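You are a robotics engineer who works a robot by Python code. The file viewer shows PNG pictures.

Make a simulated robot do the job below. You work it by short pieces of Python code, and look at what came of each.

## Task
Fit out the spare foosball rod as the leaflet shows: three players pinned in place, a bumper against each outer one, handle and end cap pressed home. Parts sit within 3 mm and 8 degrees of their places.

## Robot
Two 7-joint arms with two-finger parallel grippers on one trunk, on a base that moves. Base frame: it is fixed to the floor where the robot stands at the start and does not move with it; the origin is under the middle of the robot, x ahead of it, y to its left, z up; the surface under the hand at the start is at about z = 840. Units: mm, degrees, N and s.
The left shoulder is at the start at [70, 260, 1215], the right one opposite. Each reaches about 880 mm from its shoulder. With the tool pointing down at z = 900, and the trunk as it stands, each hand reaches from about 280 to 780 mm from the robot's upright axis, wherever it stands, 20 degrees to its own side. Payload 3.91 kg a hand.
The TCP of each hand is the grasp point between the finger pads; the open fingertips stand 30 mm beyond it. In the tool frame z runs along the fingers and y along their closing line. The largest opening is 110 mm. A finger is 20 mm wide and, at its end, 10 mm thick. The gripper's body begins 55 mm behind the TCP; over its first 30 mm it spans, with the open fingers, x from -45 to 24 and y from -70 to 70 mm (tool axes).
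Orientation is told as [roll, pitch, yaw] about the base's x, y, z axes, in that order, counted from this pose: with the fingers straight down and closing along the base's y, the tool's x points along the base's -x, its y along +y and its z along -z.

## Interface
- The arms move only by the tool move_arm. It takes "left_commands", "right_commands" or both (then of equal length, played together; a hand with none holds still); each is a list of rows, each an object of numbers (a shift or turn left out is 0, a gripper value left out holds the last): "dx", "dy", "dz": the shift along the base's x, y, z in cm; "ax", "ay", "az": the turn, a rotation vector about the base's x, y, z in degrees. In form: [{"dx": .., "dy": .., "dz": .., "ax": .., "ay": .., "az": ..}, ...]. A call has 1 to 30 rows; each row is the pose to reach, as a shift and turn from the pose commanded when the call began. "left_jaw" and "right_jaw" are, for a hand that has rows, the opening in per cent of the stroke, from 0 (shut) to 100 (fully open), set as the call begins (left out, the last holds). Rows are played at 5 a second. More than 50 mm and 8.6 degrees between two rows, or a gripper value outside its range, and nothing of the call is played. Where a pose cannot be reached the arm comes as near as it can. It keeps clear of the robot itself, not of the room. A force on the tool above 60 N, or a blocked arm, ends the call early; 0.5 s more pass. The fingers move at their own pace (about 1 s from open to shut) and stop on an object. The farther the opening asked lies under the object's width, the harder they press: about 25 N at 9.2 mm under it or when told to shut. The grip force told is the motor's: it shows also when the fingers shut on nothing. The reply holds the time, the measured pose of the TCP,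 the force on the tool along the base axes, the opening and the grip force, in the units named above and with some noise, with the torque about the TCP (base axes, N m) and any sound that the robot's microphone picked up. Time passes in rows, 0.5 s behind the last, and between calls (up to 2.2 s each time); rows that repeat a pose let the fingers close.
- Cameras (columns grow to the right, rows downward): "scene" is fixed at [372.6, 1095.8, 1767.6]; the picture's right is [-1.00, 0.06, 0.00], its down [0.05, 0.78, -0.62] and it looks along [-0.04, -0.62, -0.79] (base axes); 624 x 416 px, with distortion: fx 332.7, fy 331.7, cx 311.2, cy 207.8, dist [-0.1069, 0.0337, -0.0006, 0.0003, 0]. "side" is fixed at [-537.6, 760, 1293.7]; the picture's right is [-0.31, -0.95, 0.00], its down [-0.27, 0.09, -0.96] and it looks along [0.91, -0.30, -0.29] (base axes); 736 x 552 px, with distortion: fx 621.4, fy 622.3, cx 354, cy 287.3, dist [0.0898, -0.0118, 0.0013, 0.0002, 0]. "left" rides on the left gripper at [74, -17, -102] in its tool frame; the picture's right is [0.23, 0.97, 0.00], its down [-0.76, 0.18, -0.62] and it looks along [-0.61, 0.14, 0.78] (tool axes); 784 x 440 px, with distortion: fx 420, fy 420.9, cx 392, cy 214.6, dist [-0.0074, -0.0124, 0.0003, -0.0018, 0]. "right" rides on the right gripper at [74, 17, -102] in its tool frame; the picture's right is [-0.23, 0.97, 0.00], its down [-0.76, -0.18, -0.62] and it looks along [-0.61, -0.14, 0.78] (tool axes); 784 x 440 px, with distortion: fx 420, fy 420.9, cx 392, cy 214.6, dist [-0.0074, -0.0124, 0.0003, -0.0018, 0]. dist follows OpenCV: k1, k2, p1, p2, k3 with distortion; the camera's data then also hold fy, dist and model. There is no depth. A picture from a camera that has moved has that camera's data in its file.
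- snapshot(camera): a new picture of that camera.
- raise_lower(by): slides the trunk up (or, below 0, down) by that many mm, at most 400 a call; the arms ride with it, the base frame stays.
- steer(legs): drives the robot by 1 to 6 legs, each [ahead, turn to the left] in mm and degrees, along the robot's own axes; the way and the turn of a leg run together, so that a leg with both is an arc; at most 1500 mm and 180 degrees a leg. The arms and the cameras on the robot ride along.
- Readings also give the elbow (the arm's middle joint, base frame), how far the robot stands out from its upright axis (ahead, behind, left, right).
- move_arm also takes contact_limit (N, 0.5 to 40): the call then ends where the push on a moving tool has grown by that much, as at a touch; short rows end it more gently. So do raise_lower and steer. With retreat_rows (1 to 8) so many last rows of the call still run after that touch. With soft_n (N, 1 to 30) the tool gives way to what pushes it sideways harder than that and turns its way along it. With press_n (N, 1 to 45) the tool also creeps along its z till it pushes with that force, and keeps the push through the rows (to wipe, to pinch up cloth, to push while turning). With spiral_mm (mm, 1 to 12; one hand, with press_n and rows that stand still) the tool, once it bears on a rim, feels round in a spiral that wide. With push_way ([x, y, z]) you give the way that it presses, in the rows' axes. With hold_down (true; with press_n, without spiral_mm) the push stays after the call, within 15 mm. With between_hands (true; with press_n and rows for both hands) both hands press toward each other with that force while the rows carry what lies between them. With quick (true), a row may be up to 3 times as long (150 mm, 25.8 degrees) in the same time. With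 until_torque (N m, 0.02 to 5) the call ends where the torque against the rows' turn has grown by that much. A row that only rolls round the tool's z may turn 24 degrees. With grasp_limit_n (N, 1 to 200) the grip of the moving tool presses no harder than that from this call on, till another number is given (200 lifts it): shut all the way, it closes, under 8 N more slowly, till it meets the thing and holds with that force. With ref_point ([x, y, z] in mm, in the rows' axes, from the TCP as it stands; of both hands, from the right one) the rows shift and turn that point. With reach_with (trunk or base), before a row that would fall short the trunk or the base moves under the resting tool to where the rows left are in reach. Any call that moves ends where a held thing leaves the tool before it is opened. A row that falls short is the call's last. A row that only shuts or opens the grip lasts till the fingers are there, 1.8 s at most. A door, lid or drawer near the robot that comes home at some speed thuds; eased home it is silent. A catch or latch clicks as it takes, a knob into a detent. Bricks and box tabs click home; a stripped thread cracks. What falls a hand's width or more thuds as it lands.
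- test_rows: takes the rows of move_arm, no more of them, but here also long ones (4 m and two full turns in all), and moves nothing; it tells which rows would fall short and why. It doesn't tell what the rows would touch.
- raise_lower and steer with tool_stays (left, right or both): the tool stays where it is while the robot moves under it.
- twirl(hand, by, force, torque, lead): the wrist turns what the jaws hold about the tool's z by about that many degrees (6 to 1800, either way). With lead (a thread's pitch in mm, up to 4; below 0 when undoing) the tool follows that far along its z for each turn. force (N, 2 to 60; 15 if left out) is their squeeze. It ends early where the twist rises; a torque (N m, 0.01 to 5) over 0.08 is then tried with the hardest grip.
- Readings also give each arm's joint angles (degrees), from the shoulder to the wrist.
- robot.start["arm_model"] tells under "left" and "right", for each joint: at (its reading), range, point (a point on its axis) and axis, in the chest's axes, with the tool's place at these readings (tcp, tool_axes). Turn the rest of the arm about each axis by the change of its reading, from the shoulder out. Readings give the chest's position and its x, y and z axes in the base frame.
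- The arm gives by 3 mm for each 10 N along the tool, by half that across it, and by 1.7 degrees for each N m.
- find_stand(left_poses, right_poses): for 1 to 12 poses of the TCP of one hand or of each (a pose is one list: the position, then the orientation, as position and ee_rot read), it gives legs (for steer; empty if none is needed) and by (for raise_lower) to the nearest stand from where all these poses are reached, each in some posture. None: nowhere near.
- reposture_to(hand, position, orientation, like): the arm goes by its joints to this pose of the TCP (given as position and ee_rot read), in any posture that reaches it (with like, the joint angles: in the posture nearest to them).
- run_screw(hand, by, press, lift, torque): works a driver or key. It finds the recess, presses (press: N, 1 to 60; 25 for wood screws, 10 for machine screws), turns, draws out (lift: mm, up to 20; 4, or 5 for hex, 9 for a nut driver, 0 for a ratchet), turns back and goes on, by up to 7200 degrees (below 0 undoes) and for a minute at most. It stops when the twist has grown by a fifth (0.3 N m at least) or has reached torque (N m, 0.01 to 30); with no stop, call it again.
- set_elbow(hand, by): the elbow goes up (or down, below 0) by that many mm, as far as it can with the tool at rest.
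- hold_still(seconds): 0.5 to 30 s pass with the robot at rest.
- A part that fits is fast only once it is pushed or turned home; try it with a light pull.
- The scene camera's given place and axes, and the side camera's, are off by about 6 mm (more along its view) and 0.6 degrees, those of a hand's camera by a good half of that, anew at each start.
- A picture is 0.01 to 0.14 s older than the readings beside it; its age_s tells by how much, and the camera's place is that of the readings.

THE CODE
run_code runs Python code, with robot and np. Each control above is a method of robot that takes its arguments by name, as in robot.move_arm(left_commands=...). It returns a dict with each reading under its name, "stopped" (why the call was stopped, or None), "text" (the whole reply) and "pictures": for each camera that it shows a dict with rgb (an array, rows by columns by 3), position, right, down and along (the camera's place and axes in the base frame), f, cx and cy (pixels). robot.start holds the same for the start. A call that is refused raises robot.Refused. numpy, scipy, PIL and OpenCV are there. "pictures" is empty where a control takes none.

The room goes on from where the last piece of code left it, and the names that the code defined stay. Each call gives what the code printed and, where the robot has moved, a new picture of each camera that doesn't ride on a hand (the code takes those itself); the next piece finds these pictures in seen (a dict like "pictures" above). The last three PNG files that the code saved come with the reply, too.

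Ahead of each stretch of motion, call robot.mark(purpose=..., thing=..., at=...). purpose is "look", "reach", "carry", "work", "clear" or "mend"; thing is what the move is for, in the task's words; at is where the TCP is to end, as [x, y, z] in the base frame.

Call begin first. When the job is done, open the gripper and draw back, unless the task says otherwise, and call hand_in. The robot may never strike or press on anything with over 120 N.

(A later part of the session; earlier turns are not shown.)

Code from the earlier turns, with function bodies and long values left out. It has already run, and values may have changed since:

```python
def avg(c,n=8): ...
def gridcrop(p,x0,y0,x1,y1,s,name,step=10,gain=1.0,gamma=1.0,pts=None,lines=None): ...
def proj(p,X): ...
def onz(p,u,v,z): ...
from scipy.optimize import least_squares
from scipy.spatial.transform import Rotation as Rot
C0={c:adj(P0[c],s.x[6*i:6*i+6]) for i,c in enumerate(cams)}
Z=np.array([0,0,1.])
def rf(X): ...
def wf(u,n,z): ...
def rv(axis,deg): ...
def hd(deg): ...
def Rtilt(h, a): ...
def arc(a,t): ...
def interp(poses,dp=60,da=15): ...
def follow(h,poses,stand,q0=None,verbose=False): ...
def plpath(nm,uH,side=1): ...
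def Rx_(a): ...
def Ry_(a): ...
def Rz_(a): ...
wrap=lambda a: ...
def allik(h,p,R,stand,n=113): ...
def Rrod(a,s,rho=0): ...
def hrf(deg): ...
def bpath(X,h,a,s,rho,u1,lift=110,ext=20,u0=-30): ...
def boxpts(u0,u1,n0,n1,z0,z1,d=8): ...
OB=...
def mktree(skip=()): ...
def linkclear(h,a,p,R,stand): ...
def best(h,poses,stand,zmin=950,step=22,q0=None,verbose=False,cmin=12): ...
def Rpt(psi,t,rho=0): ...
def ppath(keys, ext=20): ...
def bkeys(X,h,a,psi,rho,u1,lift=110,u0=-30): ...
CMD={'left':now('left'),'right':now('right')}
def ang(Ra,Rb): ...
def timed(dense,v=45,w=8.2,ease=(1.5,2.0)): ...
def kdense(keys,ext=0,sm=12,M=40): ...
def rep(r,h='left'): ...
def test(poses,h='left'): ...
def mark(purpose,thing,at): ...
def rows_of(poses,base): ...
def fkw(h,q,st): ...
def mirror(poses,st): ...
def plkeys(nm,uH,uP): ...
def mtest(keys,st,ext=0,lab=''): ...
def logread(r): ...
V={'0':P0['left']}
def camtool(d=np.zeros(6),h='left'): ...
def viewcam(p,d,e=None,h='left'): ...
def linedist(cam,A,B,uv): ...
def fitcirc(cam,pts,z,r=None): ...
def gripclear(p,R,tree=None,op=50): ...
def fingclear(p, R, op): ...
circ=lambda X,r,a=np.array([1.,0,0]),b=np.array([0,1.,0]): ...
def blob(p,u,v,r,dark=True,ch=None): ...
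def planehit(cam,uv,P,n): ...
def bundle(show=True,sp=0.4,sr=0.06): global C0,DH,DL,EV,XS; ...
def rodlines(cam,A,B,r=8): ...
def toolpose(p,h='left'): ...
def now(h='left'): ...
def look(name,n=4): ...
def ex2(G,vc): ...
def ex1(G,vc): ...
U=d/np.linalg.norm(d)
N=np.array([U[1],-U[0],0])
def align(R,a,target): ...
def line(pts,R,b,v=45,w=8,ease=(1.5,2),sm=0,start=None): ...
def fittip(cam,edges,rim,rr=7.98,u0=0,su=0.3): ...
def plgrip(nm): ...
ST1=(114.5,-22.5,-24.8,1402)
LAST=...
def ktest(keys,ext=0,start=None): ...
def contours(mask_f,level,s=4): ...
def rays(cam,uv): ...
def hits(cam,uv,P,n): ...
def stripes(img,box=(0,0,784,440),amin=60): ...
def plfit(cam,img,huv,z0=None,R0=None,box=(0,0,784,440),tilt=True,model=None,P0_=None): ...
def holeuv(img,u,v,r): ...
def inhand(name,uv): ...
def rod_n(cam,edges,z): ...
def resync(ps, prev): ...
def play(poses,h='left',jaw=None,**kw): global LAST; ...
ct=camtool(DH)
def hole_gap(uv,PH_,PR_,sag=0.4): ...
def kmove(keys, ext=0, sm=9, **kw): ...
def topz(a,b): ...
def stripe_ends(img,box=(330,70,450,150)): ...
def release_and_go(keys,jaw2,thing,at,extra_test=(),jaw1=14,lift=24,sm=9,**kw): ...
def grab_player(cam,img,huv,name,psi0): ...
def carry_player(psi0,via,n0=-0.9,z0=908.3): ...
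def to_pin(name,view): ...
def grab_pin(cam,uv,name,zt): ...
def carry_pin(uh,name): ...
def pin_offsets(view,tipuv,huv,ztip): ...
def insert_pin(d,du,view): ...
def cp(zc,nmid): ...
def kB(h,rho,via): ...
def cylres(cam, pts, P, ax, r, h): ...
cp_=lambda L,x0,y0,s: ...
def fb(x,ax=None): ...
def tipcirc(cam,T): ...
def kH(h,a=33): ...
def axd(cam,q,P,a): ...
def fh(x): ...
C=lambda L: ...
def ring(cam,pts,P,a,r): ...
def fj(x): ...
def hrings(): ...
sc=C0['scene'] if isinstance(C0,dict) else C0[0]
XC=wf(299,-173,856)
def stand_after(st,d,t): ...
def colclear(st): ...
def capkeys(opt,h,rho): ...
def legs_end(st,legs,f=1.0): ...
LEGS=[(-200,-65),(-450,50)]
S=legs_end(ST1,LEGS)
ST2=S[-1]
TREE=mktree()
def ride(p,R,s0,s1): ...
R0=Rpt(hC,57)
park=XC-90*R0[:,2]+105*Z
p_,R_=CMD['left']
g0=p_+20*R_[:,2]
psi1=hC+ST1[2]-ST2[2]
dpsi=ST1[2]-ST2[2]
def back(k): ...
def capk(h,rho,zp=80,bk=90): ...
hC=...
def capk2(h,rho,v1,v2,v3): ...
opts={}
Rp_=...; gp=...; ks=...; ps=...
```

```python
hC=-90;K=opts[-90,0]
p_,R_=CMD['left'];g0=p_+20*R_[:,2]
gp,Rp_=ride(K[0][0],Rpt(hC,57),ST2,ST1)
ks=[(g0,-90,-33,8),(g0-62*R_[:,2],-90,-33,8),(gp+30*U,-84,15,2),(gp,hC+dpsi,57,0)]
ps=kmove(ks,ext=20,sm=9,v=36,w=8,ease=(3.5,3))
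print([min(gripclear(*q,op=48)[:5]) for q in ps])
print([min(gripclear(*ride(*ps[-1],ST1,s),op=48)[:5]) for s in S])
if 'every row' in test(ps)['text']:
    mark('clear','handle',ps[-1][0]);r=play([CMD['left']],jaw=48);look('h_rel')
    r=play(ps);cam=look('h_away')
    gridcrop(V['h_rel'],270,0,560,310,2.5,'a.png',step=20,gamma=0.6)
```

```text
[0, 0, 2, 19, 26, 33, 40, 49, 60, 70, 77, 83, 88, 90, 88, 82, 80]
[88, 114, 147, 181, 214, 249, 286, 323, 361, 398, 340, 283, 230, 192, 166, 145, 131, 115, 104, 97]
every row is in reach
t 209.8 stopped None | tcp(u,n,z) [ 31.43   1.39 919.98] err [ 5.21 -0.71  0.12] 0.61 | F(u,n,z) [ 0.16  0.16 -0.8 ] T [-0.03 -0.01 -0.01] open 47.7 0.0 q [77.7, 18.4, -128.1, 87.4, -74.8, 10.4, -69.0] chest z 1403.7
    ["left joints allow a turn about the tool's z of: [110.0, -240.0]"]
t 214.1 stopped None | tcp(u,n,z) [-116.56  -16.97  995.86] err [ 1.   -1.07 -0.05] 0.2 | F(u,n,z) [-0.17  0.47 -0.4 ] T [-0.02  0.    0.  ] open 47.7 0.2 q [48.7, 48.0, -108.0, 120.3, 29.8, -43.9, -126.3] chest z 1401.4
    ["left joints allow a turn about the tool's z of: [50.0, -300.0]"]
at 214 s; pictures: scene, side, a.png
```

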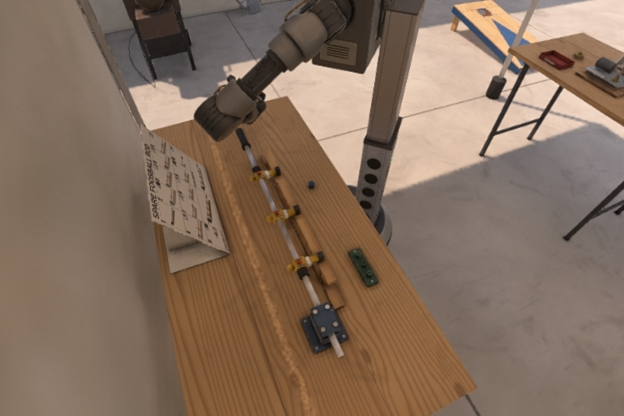

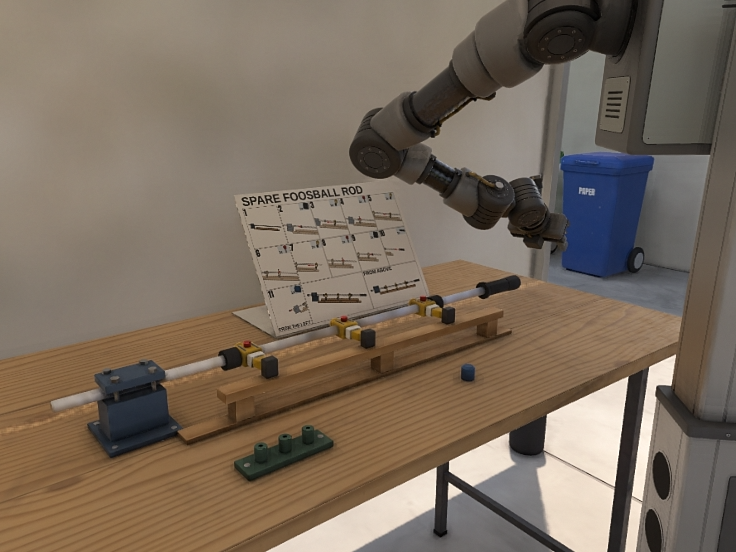

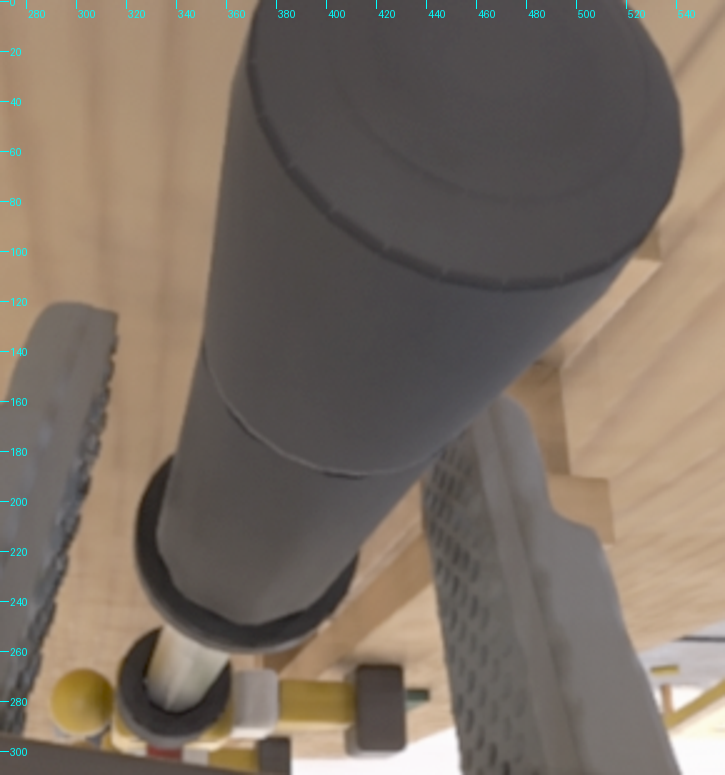

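```python
scn=avg('scene',4);q=dict(sc);q['rgb']=scn['rgb']
L=[proj(sc,circ(np.array([s[0],s[1],0.]),290)) for s in (S[4],S[9],S[14],S[19])]
cs_=np.array([-537.6,760,1293.7]);L.append(proj(sc,np.array([cs_*[1,1,f] for f in np.linspace(0,1,8)])))
gridcrop(q,300,100,624,416,3,'a.png',step=0,lines=L)
```

```text
at 214 s; pictures: a.png
```

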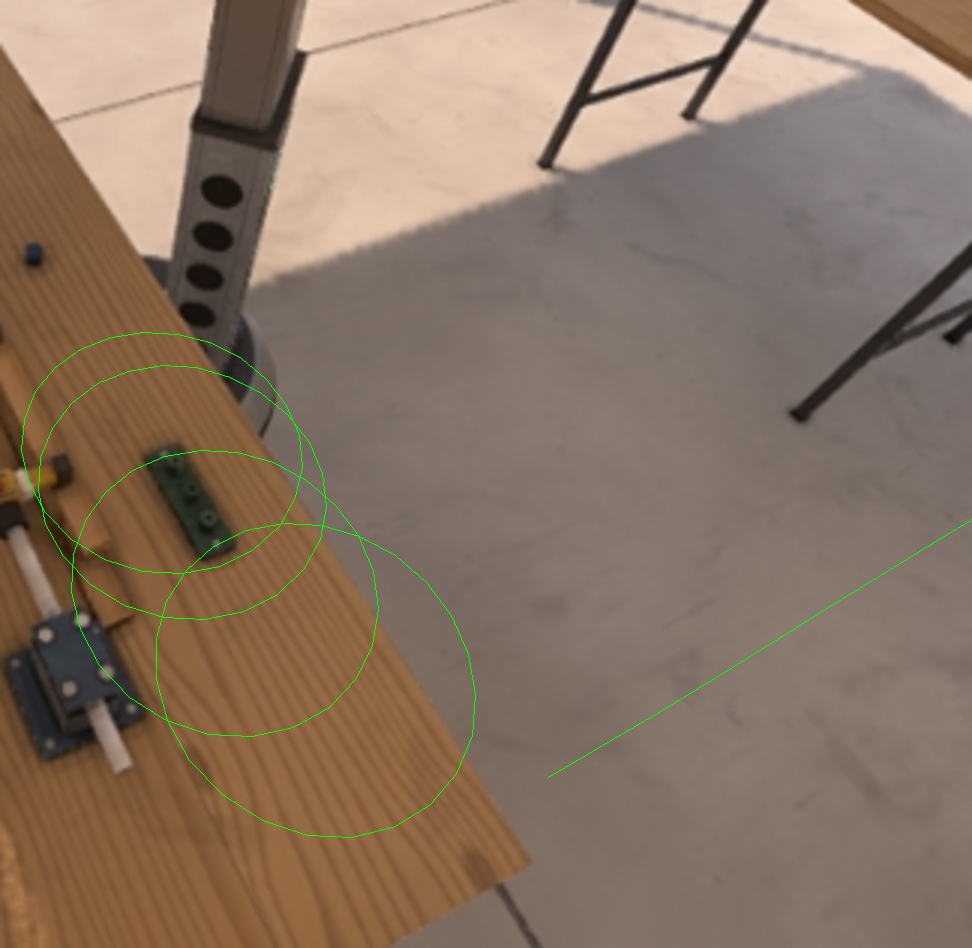

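```python
sdc=C0['side'] if isinstance(C0,dict) else C0[1]
binp=rf(onz(sdc,528,447,0));print('bin',binp)
dmin=min(np.linalg.norm(rf([s[0],s[1],0])[:2]-binp[:2]) for s in S);print(dmin)
if dmin>480:
    pc,Rc_=CMD['left'];st0=LAST['robot x, y, heading'];ch0=np.array(LAST['chest position']);ax0=np.array(LAST['chest axes'])
    mark('reach','end cap',XC-20*Rpt(hC,57)[:,2])
    r=robot.steer(legs=[[float(a),float(b)] for a,b in LEGS]);LAST=r
    print(r['text'])
    CMD['left']=now()
    print(rf(CMD['left'][0]),ang(CMD['left'][1],Rpt(hC,57)))
    cam=look('c_far',6);gridcrop(V['c_far'],200,40,600,340,2.4,'a.png',step=20,gamma=0.7)
```

```text
bin [-794.05  454.      0.  ]
1296.5341399646795
t: 220.2
left_position: [299.7, 346.5, 995.2]
left_ee_rot: [-0.2, 57.2, 107.2]
left_ft_force: [-0.7, -0.4, -0.2]
left_ft_torque: [-0.01, 0.01, -0.02]
left_opening: 47.7
left_grasp_force: 0.1
left_joint angles: [48.5, 48.0, -107.7, 120.3, 29.9, -43.7, -126.5]
left_elbow: [387.8, 745.0, 1211.3]
right_position: [162.3, 207.7, 1406.0]
right_ee_rot: [0.0, 0.0, -41.6]
right_ft_force: [0.6, -0.1, 0.7]
right_ft_torque: [0.0, -0.01, 0.0]
right_opening: 110.1
right_grasp_force: 0.1
right_joint angles: [144.7, 1.8, -118.3, 97.4, -55.7, 50.9, -172.4]
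right_elbow: [-93.1, 149.4, 1704.7]
trunk travel left (down, up): [-912.0, 28.0]
robot x, y, heading: [-160.7, 533.7, -41.9]
stands out: [508.0, 284.0, 596.0, 329.0]
chest position: [-157.9, 532.6, 1402.2]
chest axes: [[0.7477, -0.6641, 0.0008], [0.6641, 0.7477, -0.0007], [-0.0001, 0.0011, 1.0]]
[ 378.48 -168.06  995.38] 2.0090485801075015
at 220 s; pictures: scene, side, a.png
```

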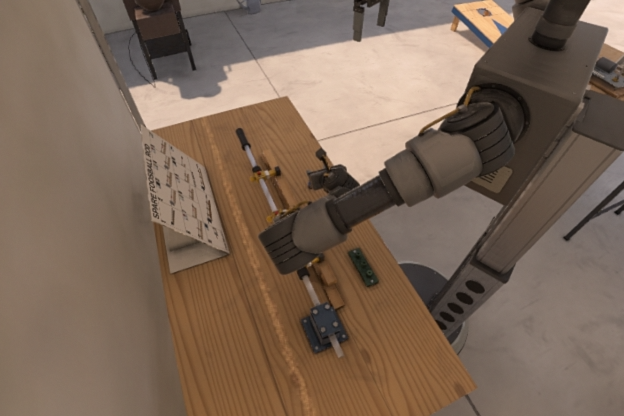

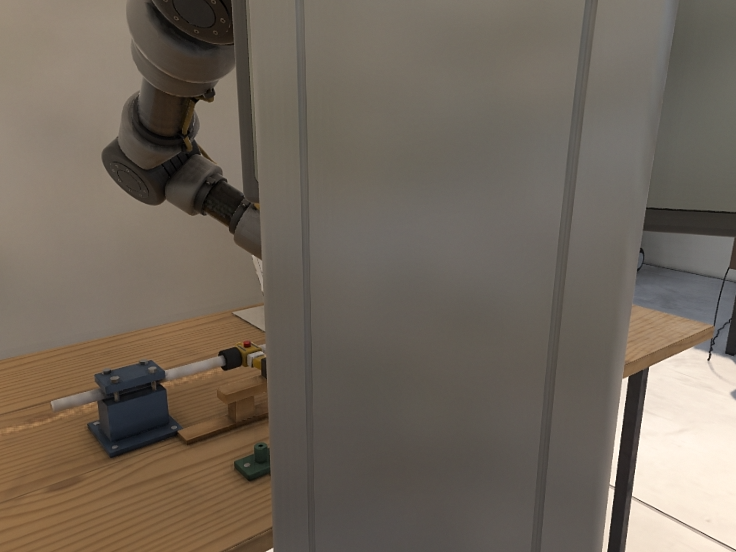

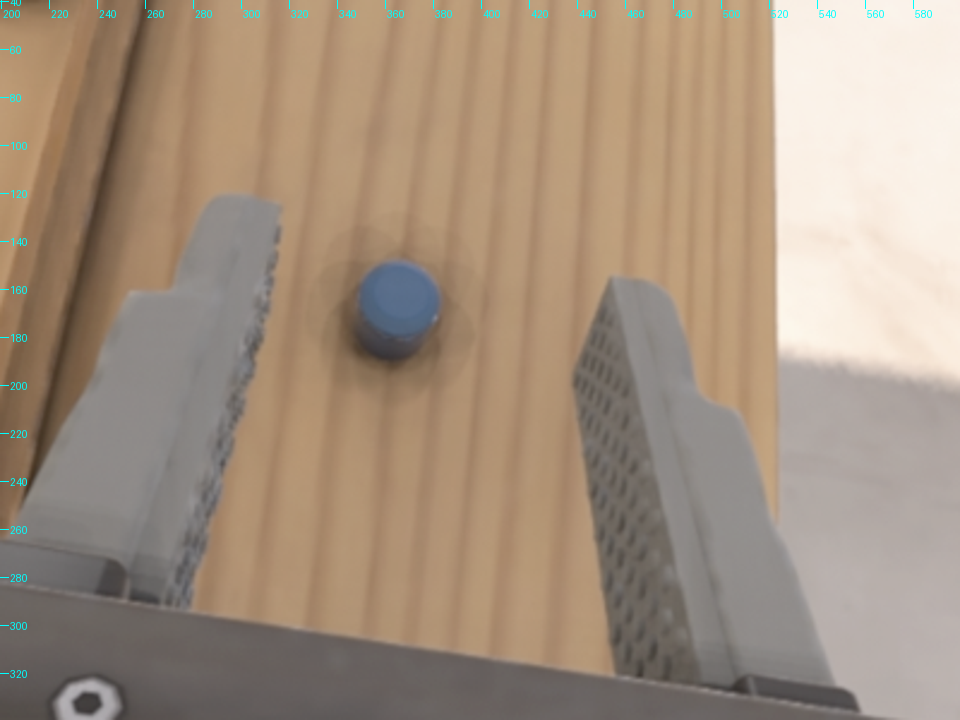

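```python
ST2=(-158.0,532.6,-41.6,1402)
img=V['c_far'];a=img['rgb'].astype(float)
f=(a[...,2]-a[...,0]);m=np.full(f.shape,-60.);m[140:200,340:392]=f[140:200,340:392]
cs=[c for c,ar in contours(m,-15) if ar>500];c=cs[0];print(len(cs),len(c))
s2=least_squares(lambda x:cylres(cam,c[::2],np.r_[x[:2],839.6+x[3]],Z,x[2],x[3])[0],np.r_[XC[:2],10.5,21],loss='soft_l1',diff_step=1e-4)
print(rf(np.r_[s2.x[:2],0]),s2.x[2:],np.std(s2.fun))
Xc=np.r_[s2.x[:2],839.6]
gridcrop(img,335,135,395,200,12,'a.png',step=10,gamma=0.7,lines=[proj(cam,circ(Xc,s2.x[2])),proj(cam,circ(Xc+s2.x[3]*Z,s2.x[2]))])
K=capk2(-90,10,(wf(400,-80,985),-60,15,0),(wf(660,30,990),0,-10,0),(wf(900,40,985),70,-25,0))
test(interp(ppath(K),110,22)[1:])
```

```text
1 447
[ 297.12 -174.15    0.  ] [11.19 19.99] 0.734564453359068
every row is in reach
at 220 s; pictures: scene, side, a.png
```

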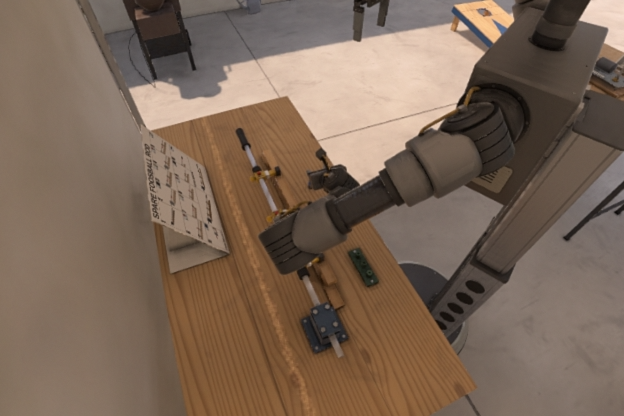

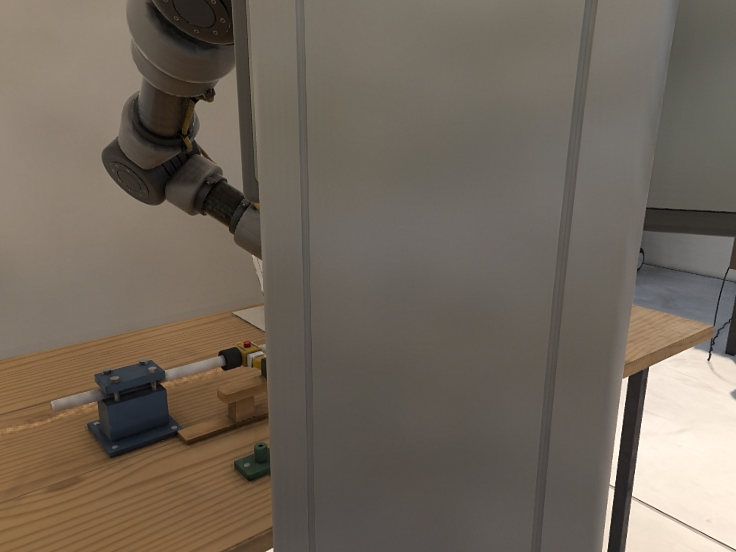

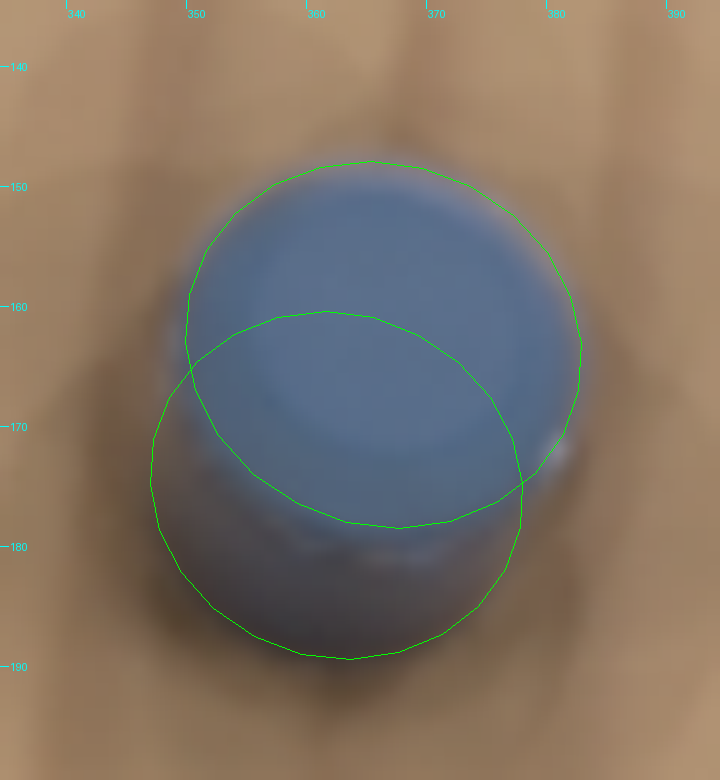

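```python
EXT=23;R0=Rpt(hC,57);b=np.array([0,0,23.]);Xg=wf(297.8,-174.0,855.6)
ps=line([Xg-38*R0[:,2]+16*Z,Xg],R0,b,v=22,sm=8,ease=(2,4))
print([np.round(rf(q[0]+EXT*q[1][:,2]),1) for q in ps], gripclear(*ps[-1],op=48))
if 'every row' in test(ps)['text']:
    r=play(ps);cam=look('c_at',6)
    e1=np.array([0,1.,0]);aC=toolpose(V['c_at'])[1].T@Z;e2=np.cross(aC,e1)
    gridcrop(V['c_at'],290,90,480,250,5,'a.png',step=20,gamma=0.7,lines=[proj(ct,circ(b+3*aC,11.3,e1,e2)),proj(ct,circ(b-16*aC,11.3,e1,e2))])
```

```text
[array([ 357.6, -169. ,  978.1]), array([ 352.8, -169.8,  963.5]), array([ 346.5, -171. ,  944.1]), array([ 340. , -172.1,  924.7]), array([ 332.8, -173.1,  905.6]), array([ 323.5, -173.8,  887.4]), array([ 312.8, -174. ,  873. ]), array([ 304.5, -174. ,  863.3]), array([ 299.5, -174. ,  857.5]), array([ 297.8, -174. ,  855.6])] [42, 62, 56, 92, 52, 35]
every row is in reach
t 223.3 stopped None | tcp(u,n,z) [ 316.75 -173.62  867.9 ] err [-0.34  0.38 -0.23] 0.13 | F(u,n,z) [-0.6   0.21  0.3 ] T [ 0.01 -0.02 -0.03] open 47.7 0.0 q [41.9, 32.5, -106.9, 88.9, 29.2, -31.4, -117.8] chest z 1403.5
    ["left joints allow a turn about the tool's z of: [80.0, -360.0]"]
at 223 s; pictures: scene, side, a.png
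```

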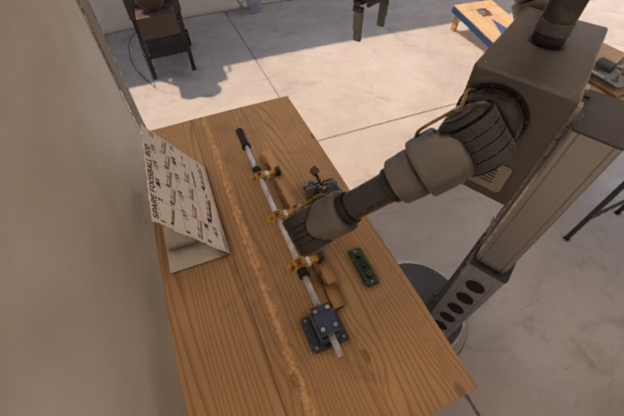

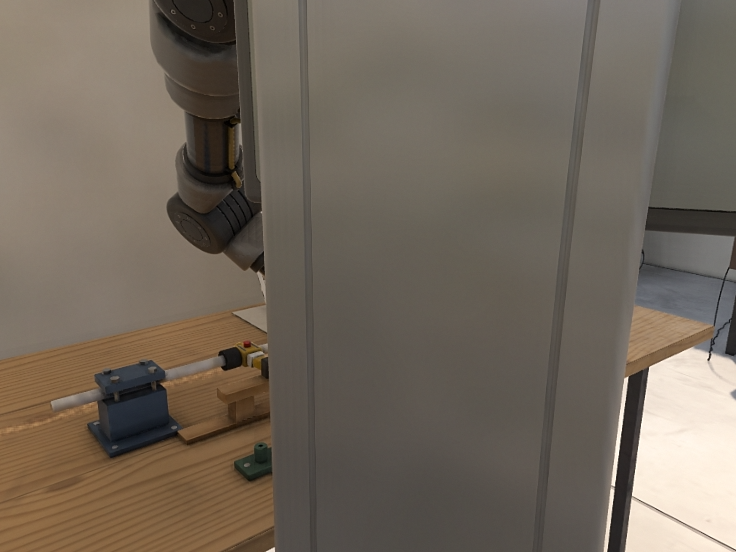

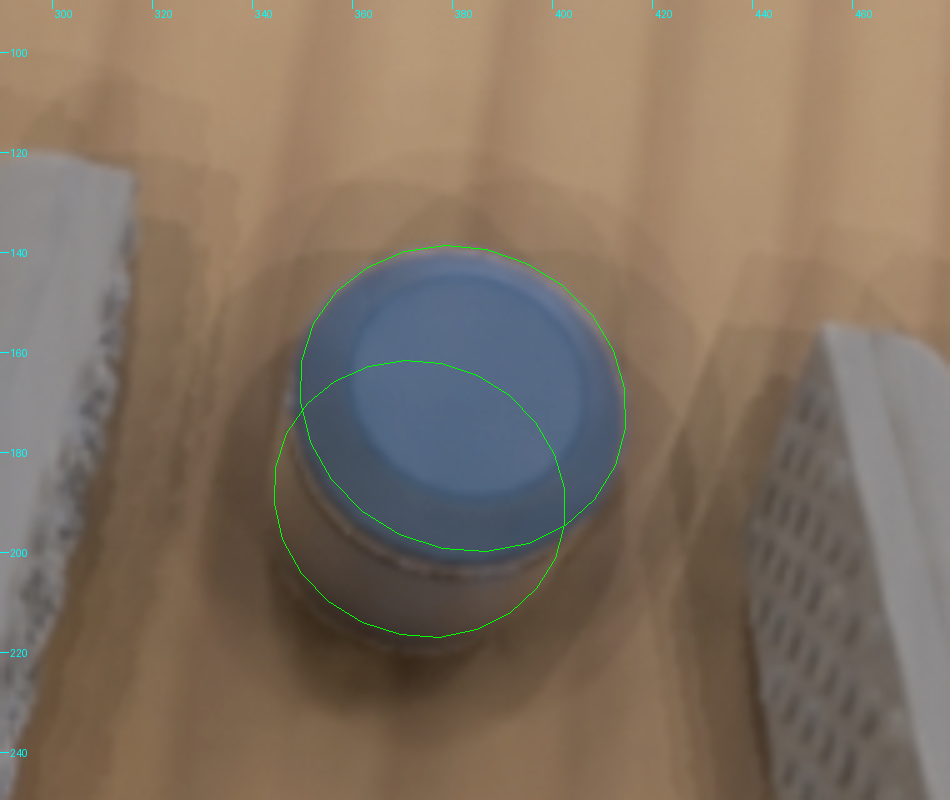

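```python
r=play([CMD['left']],jaw=0);cam=look('c_in',10)
gridcrop(V['c_at'],335,125,430,235,8,'a.png',step=10,gamma=0.6)
gridcrop(V['c_in'],335,125,430,235,8,'b.png',step=10,gamma=0.6)
```

```text
t 224.0 stopped None | tcp(u,n,z) [ 315.97 -173.62  869.58] err [-1.12  0.38  1.46] 0.11 | F(u,n,z) [ 0.   0.  -0.3] T [ 0.03  0.01 -0.03] open 22.1 25.2 q [41.9, 32.6, -106.9, 89.1, 29.1, -31.5, -117.8] chest z 1403.5
    ["left joints allow a turn about the tool's z of: [80.0, -360.0]"]
at 224 s; pictures: scene, side, a.png, b.png
```

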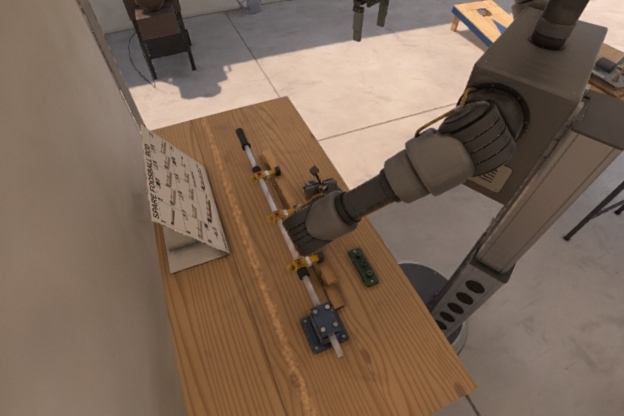

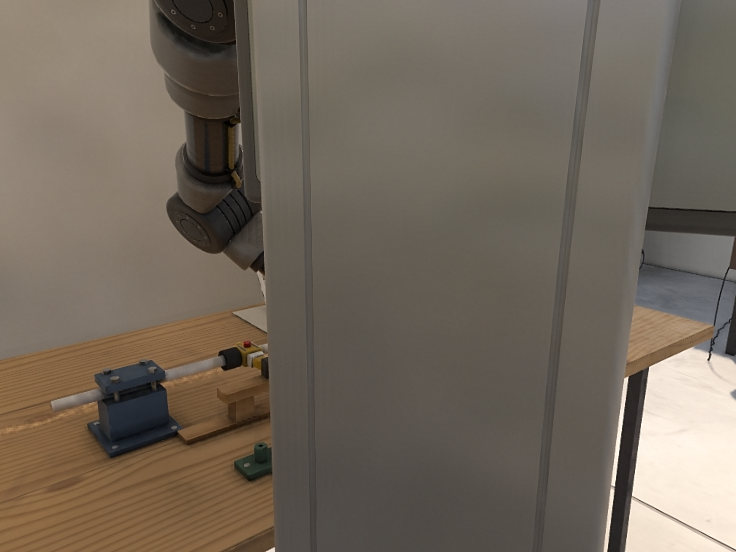

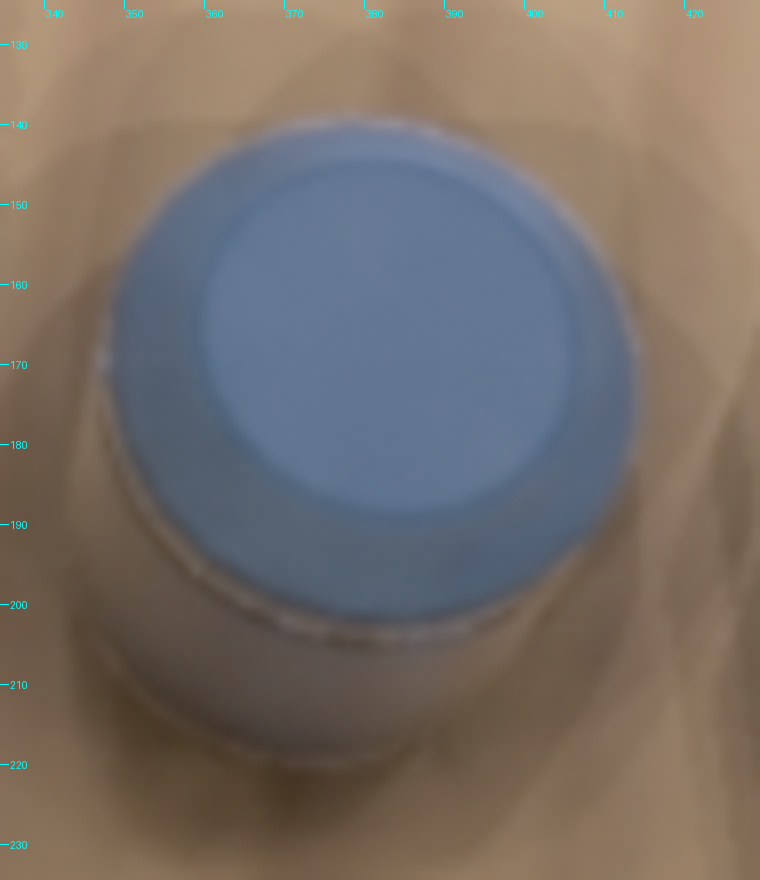

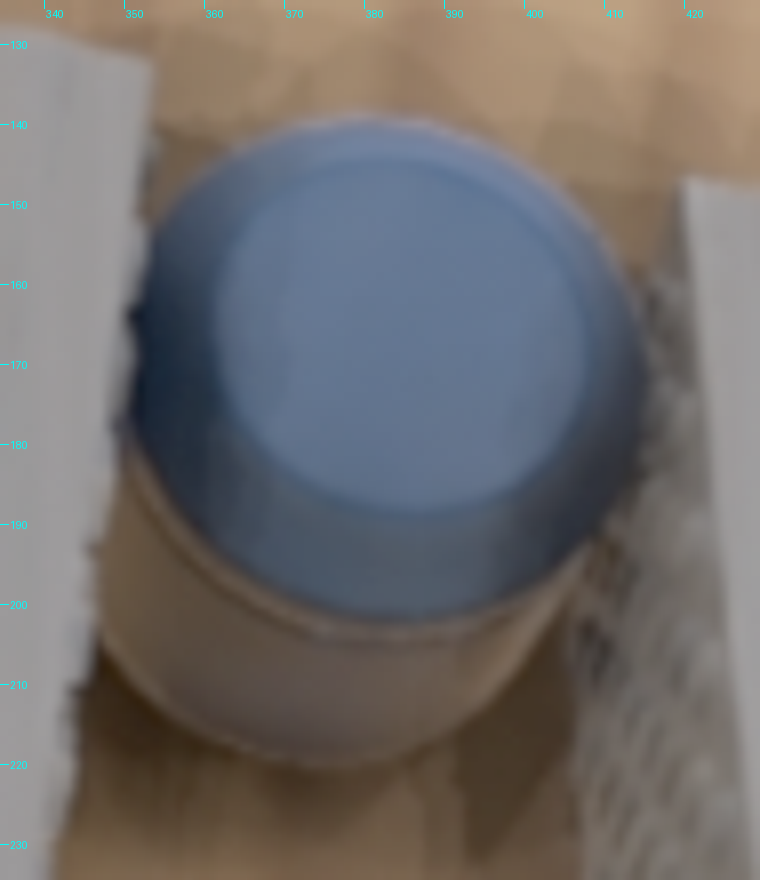

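```python
C=lambda L:cp_(L,335,125,8)
r1=C([(385,160),(480,185),(560,262),(588,365),(555,460),(490,503),(410,514),(310,485),(240,415),(215,320),(240,228),(305,175)])
r2=C([(375,118),(480,140),(575,205),(635,295),(648,380),(630,480),(580,552),(500,605),(400,622),(290,598),(200,535),(145,450),(180,205),(270,138)])
r3=C([(330,768),(230,752),(150,712),(420,752),(490,705)])
pa,Ra=toolpose(V['c_at']);p_,R_=toolpose(V['c_in']);pm=(pa+p_)/2;aC=(Ra.T@Z+R_.T@Z);aC/=np.linalg.norm(aC)
def fc(x):
    Bt=x[:3];h1,ra,h2,rb=x[3:7]
    return ring(ct,r1,Bt+h1*aC,aC,ra)+ring(ct,r2,Bt+h2*aC,aC,rb)+ring(ct,r3,Bt+0.3*aC,aC,rb)+[((pm+R_@Bt)[2]-839.6)/4,(rb-11.45)/0.8,((Bt+12*aC)[1]-0.2)/2]
s=least_squares(fc,np.r_[b-16*aC,22,8,18,11.5]);x=s.x;print(np.round(x,2),np.round(s.fun,2),aC)
LC=x[:3];CG=x[3:];e2=np.cross(aC,e1)
def crings(): return [proj(ct,circ(LC+h*aC,r,e1,e2)) for h,r in ((CG[0],CG[1]),(CG[2],CG[3]),(0,CG[3]))]
print('grip point on axis',LC+16*aC)
RC=align(Rpt(90,-33,10),aC,U);print(ang(RC,Rpt(90,-33,10)))
endp=wf(935,0,909.5)-RC@LC
p_,R_=CMD['left'];g0=p_+EXT*R_[:,2];ge=endp+EXT*RC[:,2]
ks=[(g0,hC,57,0),(g0+65*Z,hC,50,0),(wf(400,-80,985),-60,15,0),(wf(660,30,995),0,-10,0),(wf(905,40,992),70,-25,3),(ge+8*U+30*Z+8*N,88,-32,9),(ge,90,-33,10)]
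D=kdense(ks,EXT,sm=11);n=len(D);dR=Rot.from_matrix(RC@D[-1][1].T).as_rotvec()
D=[(p+(endp-D[-1][0])*i/(n-1),Rot.from_rotvec(dR*i/(n-1)).as_matrix()@R) for i,(p,R) in enumerate(D)]
ps=timed(D,v=44,w=8.2,ease=(2.5,3.5));print(len(ps))
for q in ps: print(np.round(rf(q[0]+q[1]@LC),1),gripclear(*q,op=23),round(TREE.query(q[0]+q[1]@LC)[0]))
test(ps+[(endp-60*U,RC)])
```

```text
[-14.86   0.12  30.99  24.63   7.9   21.71  11.35] [ 0.04 -0.04 -0.17 -0.08  0.18  0.08 -0.05 -0.02 -0.06 -0.12  0.11  0.13  0.08  0.15  0.1   0.06 -0.22 -0.18 -0.13  0.03  0.09  0.12  0.03 -0.14 -0.26 -0.07
 -0.18 -0.11  0.26  0.05  0.18 -0.04 -0.13 -0.05] [ 0.84 -0.   -0.54]
grip point on axis [-1.43  0.1  22.3 ]
0.10287405536981198
30
[ 299.5 -174.1  847.1] [42, 62, 58, 100, 65, 45] 94
[ 300.7 -173.7  872.1] [47, 66, 71, 123, 64, 75] 94
[ 313.7 -163.8  904.6] [72, 88, 105, 155, 64, 116] 85
[ 332.2 -148.9  921. ] [90, 107, 128, 170, 57, 140] 74
[ 351.5 -133.7  934. ] [106, 124, 149, 182, 54, 159] 67
[ 371.5 -118.7  945.8] [122, 141, 168, 189, 58, 176] 65
[ 393.2 -104.   956.2] [137, 157, 185, 190, 65, 191] 67
[417.6 -90.  964.7] [141, 170, 198, 191, 73, 203] 71
[444.7 -76.6 970.9] [145, 178, 203, 190, 76, 211] 77
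[473.7 -63.9 975.2] [147, 179, 205, 190, 71, 217] 81
[503.6 -51.5 978.4] [149, 180, 206, 189, 68, 222] 80
[533.9 -39.4 980.8] [150, 180, 206, 189, 67, 225] 76
[564.  -27.7 982.9] [151, 181, 207, 190, 67, 228] 72
[593.7 -16.7 984.8] [151, 182, 207, 193, 67, 228] 71
[622.7  -6.9 986.4] [152, 183, 208, 196, 69, 227] 70
[650.9   1.3 987.8] [146, 184, 203, 189, 71, 226] 71
[678.1   7.7 988.8] [135, 174, 192, 176, 72, 225] 72
[704.6  12.5 989.6] [131, 168, 187, 170, 59, 223] 73
[730.5  16.2 990.1] [129, 167, 185, 166, 50, 221] 64
[756.   19.2 990.4] [127, 166, 182, 162, 49, 219] 56
[781.5  21.8 990.5] [126, 165, 180, 161, 48, 217] 56
[806.9  24.2 990.2] [127, 164, 183, 165, 47, 214] 55
[832.4  26.4 989.3] [132, 164, 188, 174, 48, 211] 55
[857.9  27.9 987.2] [138, 167, 194, 178, 54, 206] 56
[882.9  27.7 982.5] [143, 172, 199, 182, 60, 198] 66
[906.5  23.6 971.7] [141, 170, 197, 185, 57, 183] 59
[927.8  14.4 952.8] [132, 160, 188, 186, 50, 159] 48
[939.3   6.  932.3] [121, 148, 176, 185, 48, 134] 44
[936.5   1.4 915.2] [107, 132, 160, 176, 43, 116] 39
[935.    0.  909.5] [102, 127, 155, 173, 42, 110] 37
every row is in reach
at 224 s; pictures: scene, side
```

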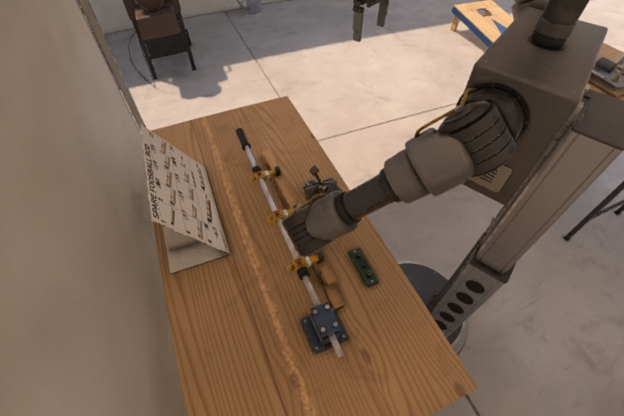

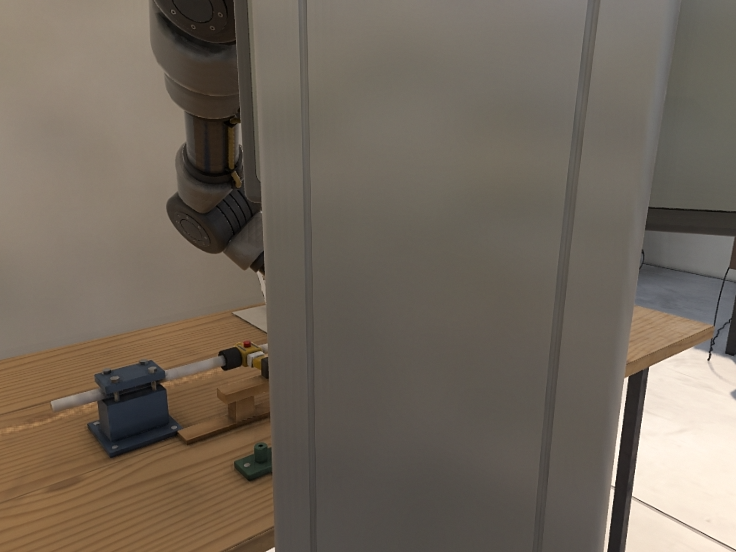

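```python
mark('carry','end cap',endp-55*U);r=play(ps)
cam=look('c_end',8)
p_,R_=toolpose(V['c_end']);Lw=p_+R_@LC;print('lead face',rf(Lw),np.degrees((R_@aC)@np.array([N,Z]).T))
T=wf(900,rf(Lw)[1],rf(Lw)[2])
gridcrop(V['c_end'],300,120,440,300,5.5,'a.png',step=10,gamma=0.7,lines=crings()+rodlines(cam,T-2.3*U,T-60*U,8)+[proj(cam,circ(T,5.7,N,Z))])
SD=avg('side',10);gridcrop(SD,0,350,130,450,7.5,'b.png',step=10,gamma=0.7)
```

```text
t 230.4 stopped None | tcp(u,n,z) [963.49   4.01 926.62] err [-0.82  0.99 -0.57] 0.47 | F(u,n,z) [-0.11  0.92  0.  ] T [-0.02 -0.03  0.01] open 22.1 25.6 q [99.7, 129.8, -146.1, 87.5, -38.1, 29.9, 23.3] chest z 1401.4
    ["left joints allow a turn about the tool's z of: [190.0, -170.0]"]
lead face [934.09   0.88 909.09] [ 0.31 -0.33]
at 230 s; pictures: scene, side, a.png, b.png
```

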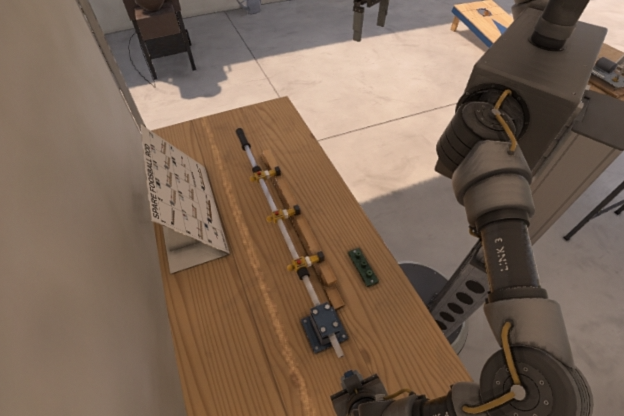

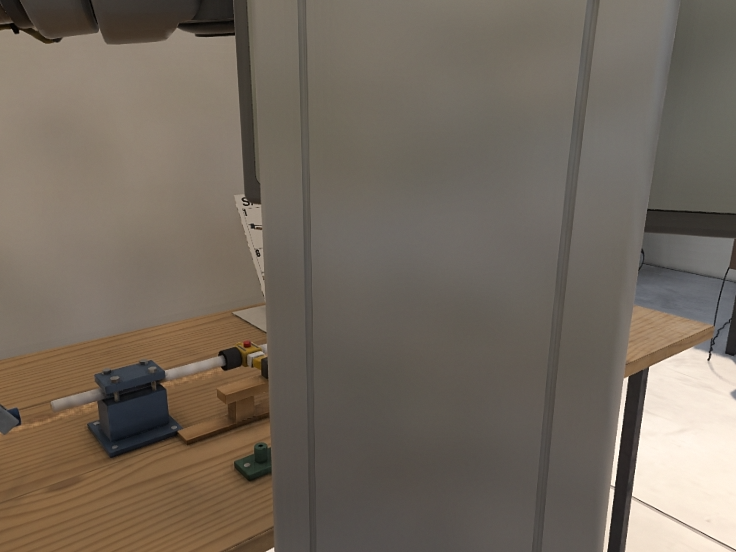

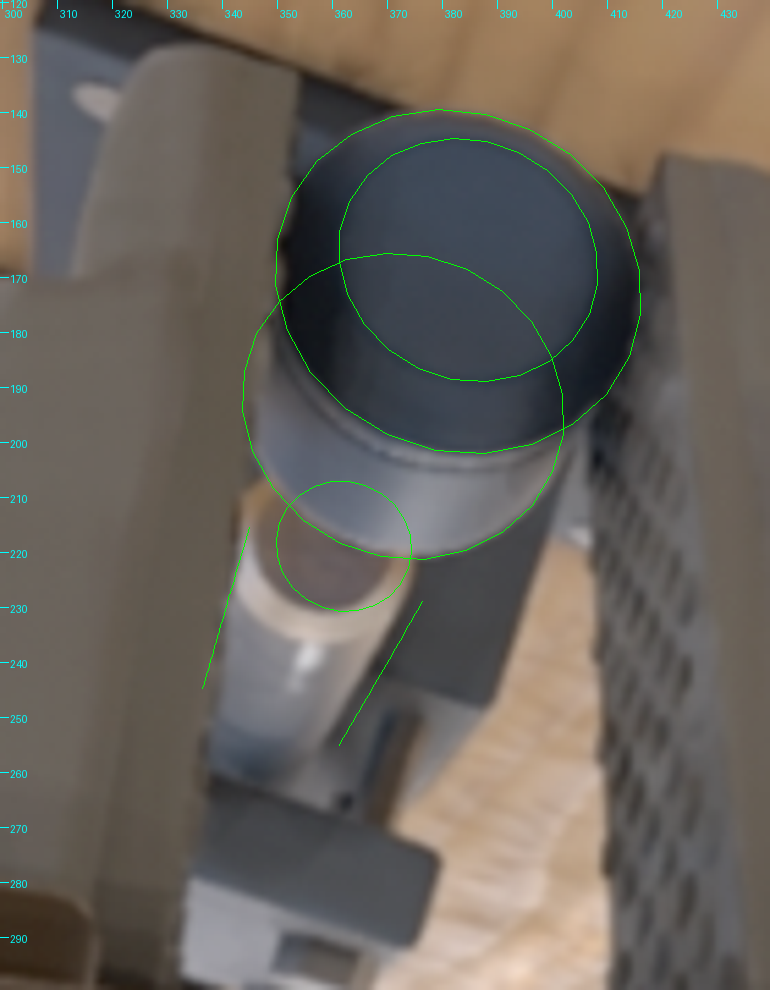

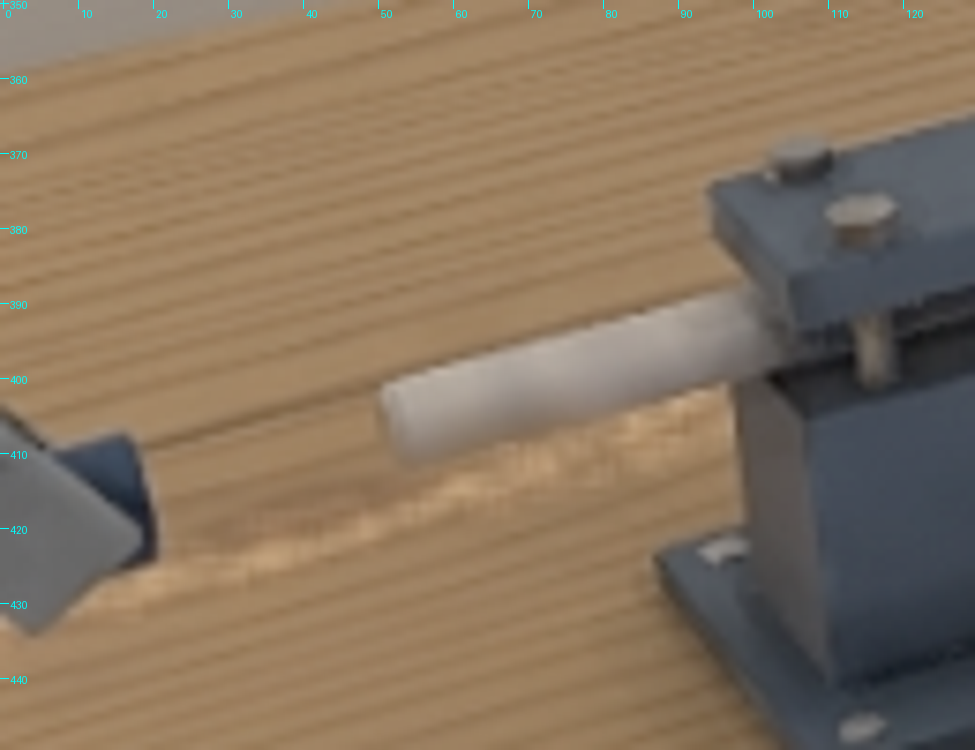

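```python
gridcrop(SD,0,390,70,435,14,'b.png',step=5,gamma=0.7)
C=lambda L:cp_(L,300,120,5.5)
ef=C([(255,525),(268,572),(300,603),(335,611),(370,596),(390,562)]);orim=C([(238,575),(262,618),(300,640),(345,638),(388,612)]);ed=C([(412,580),(350,690),(322,738)])
def fe(x,dv=(34.2,-9.25)):
    T=Lw+x[0]*U+x[1]*N+x[2]*Z
    d=proj(sdc,np.array([T]))[0]-proj(sdc,np.array([Lw]))[0];e=np.array([0.964,-0.267]);dd=d-np.array(dv)
    return ring(cam,ef,T,U,x[3])+ring(cam,orim,T-2.2*U,U,7.98)+[0.5*(axd(cam,q,T,U)-7.98) for q in ed]+[0.3*dd@e,1.0*dd@np.array([0.267,0.964])]
s=least_squares(fe,[-34,0,0,5.7]);print(s.x,np.round(s.fun,2),rf(Lw)+s.x[:3])
s=least_squares(lambda x:fe(x)[:-1],[-34,0,0,5.7]);print('without side height',s.x,np.round(s.fun,2))
T=Lw+s.x[0]*U+s.x[1]*N+s.x[2]*Z
```

```text
[-36.66  -1.53  -0.51   5.82] [ 0.29 -0.29 -0.1   0.15  0.07 -0.13 -0.44 -0.04  0.16 -0.1  -0.29 -0.04 -0.11 -0.2  -0.45  0.66] [897.43  -0.65 908.58]
without side height [-38.52  -1.53  -1.16   5.9 ] [ 0.25 -0.3  -0.08  0.18  0.08 -0.13 -0.35  0.08  0.28  0.02 -0.18  0.02 -0.06 -0.15  0.03]
at 230 s; pictures: b.png
```

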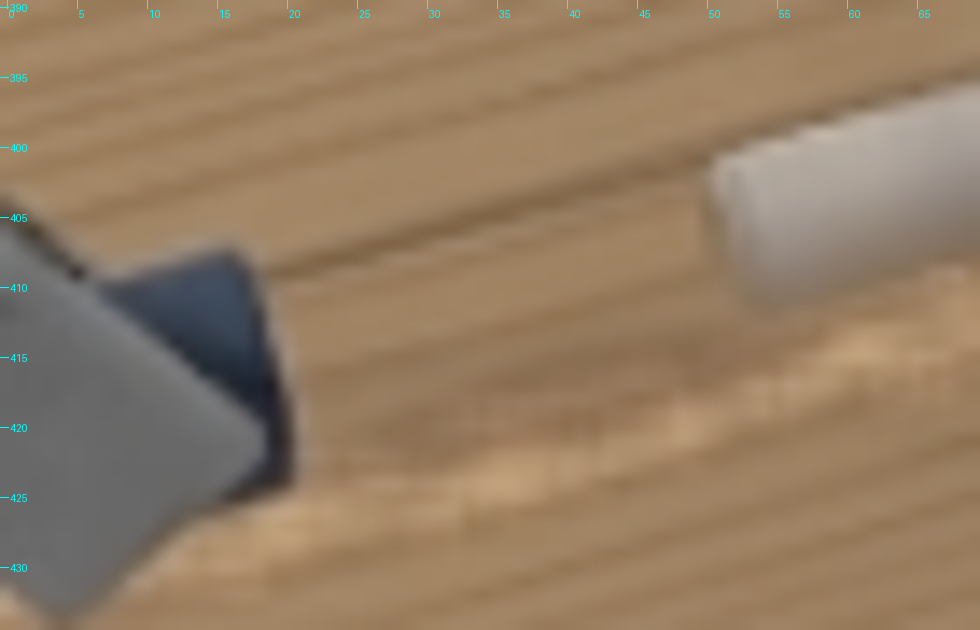

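```python
mark('work','end cap',endp-57*U)
nC,zC=-1.4,909.2
r=play(line([wf(925,nC,zC),wf(904.5,nC,zC)],RC,LC,v=7,ease=(1,2),sm=5))
cam=look('c_near',8)
p_,R_=toolpose(V['c_near']);Lw=p_+R_@LC;print('lead face',rf(Lw),np.degrees((R_@aC)@np.array([N,Z]).T))
T=Lw-6*U
gridcrop(V['c_near'],310,170,420,280,8,'a.png',step=10,gamma=0.7,lines=crings()[2:]+rodlines(cam,T-2.3*U,T-60*U,8))
SD=avg('side',10);gridcrop(SD,20,385,90,430,14,'b.png',step=5,gamma=0.7)
```

```text
t 231.9 stopped None | tcp(u,n,z) [934.42   2.98 927.82] err [0.61 1.35 0.93] 0.31 | F(u,n,z) [-0.24  0.98  0.1 ] T [ 0.03 -0.01 -0.02] open 22.1 25.1 q [100.9, 129.8, -145.5, 92.2, -38.0, 25.4, 26.6] chest z 1401.4
    ["left joints allow a turn about the tool's z of: [200.0, -160.0]"]
lead face [905.06  -0.13 910.21] [ 0.23 -0.18]
at 232 s; pictures: scene, side, a.png, b.png
```

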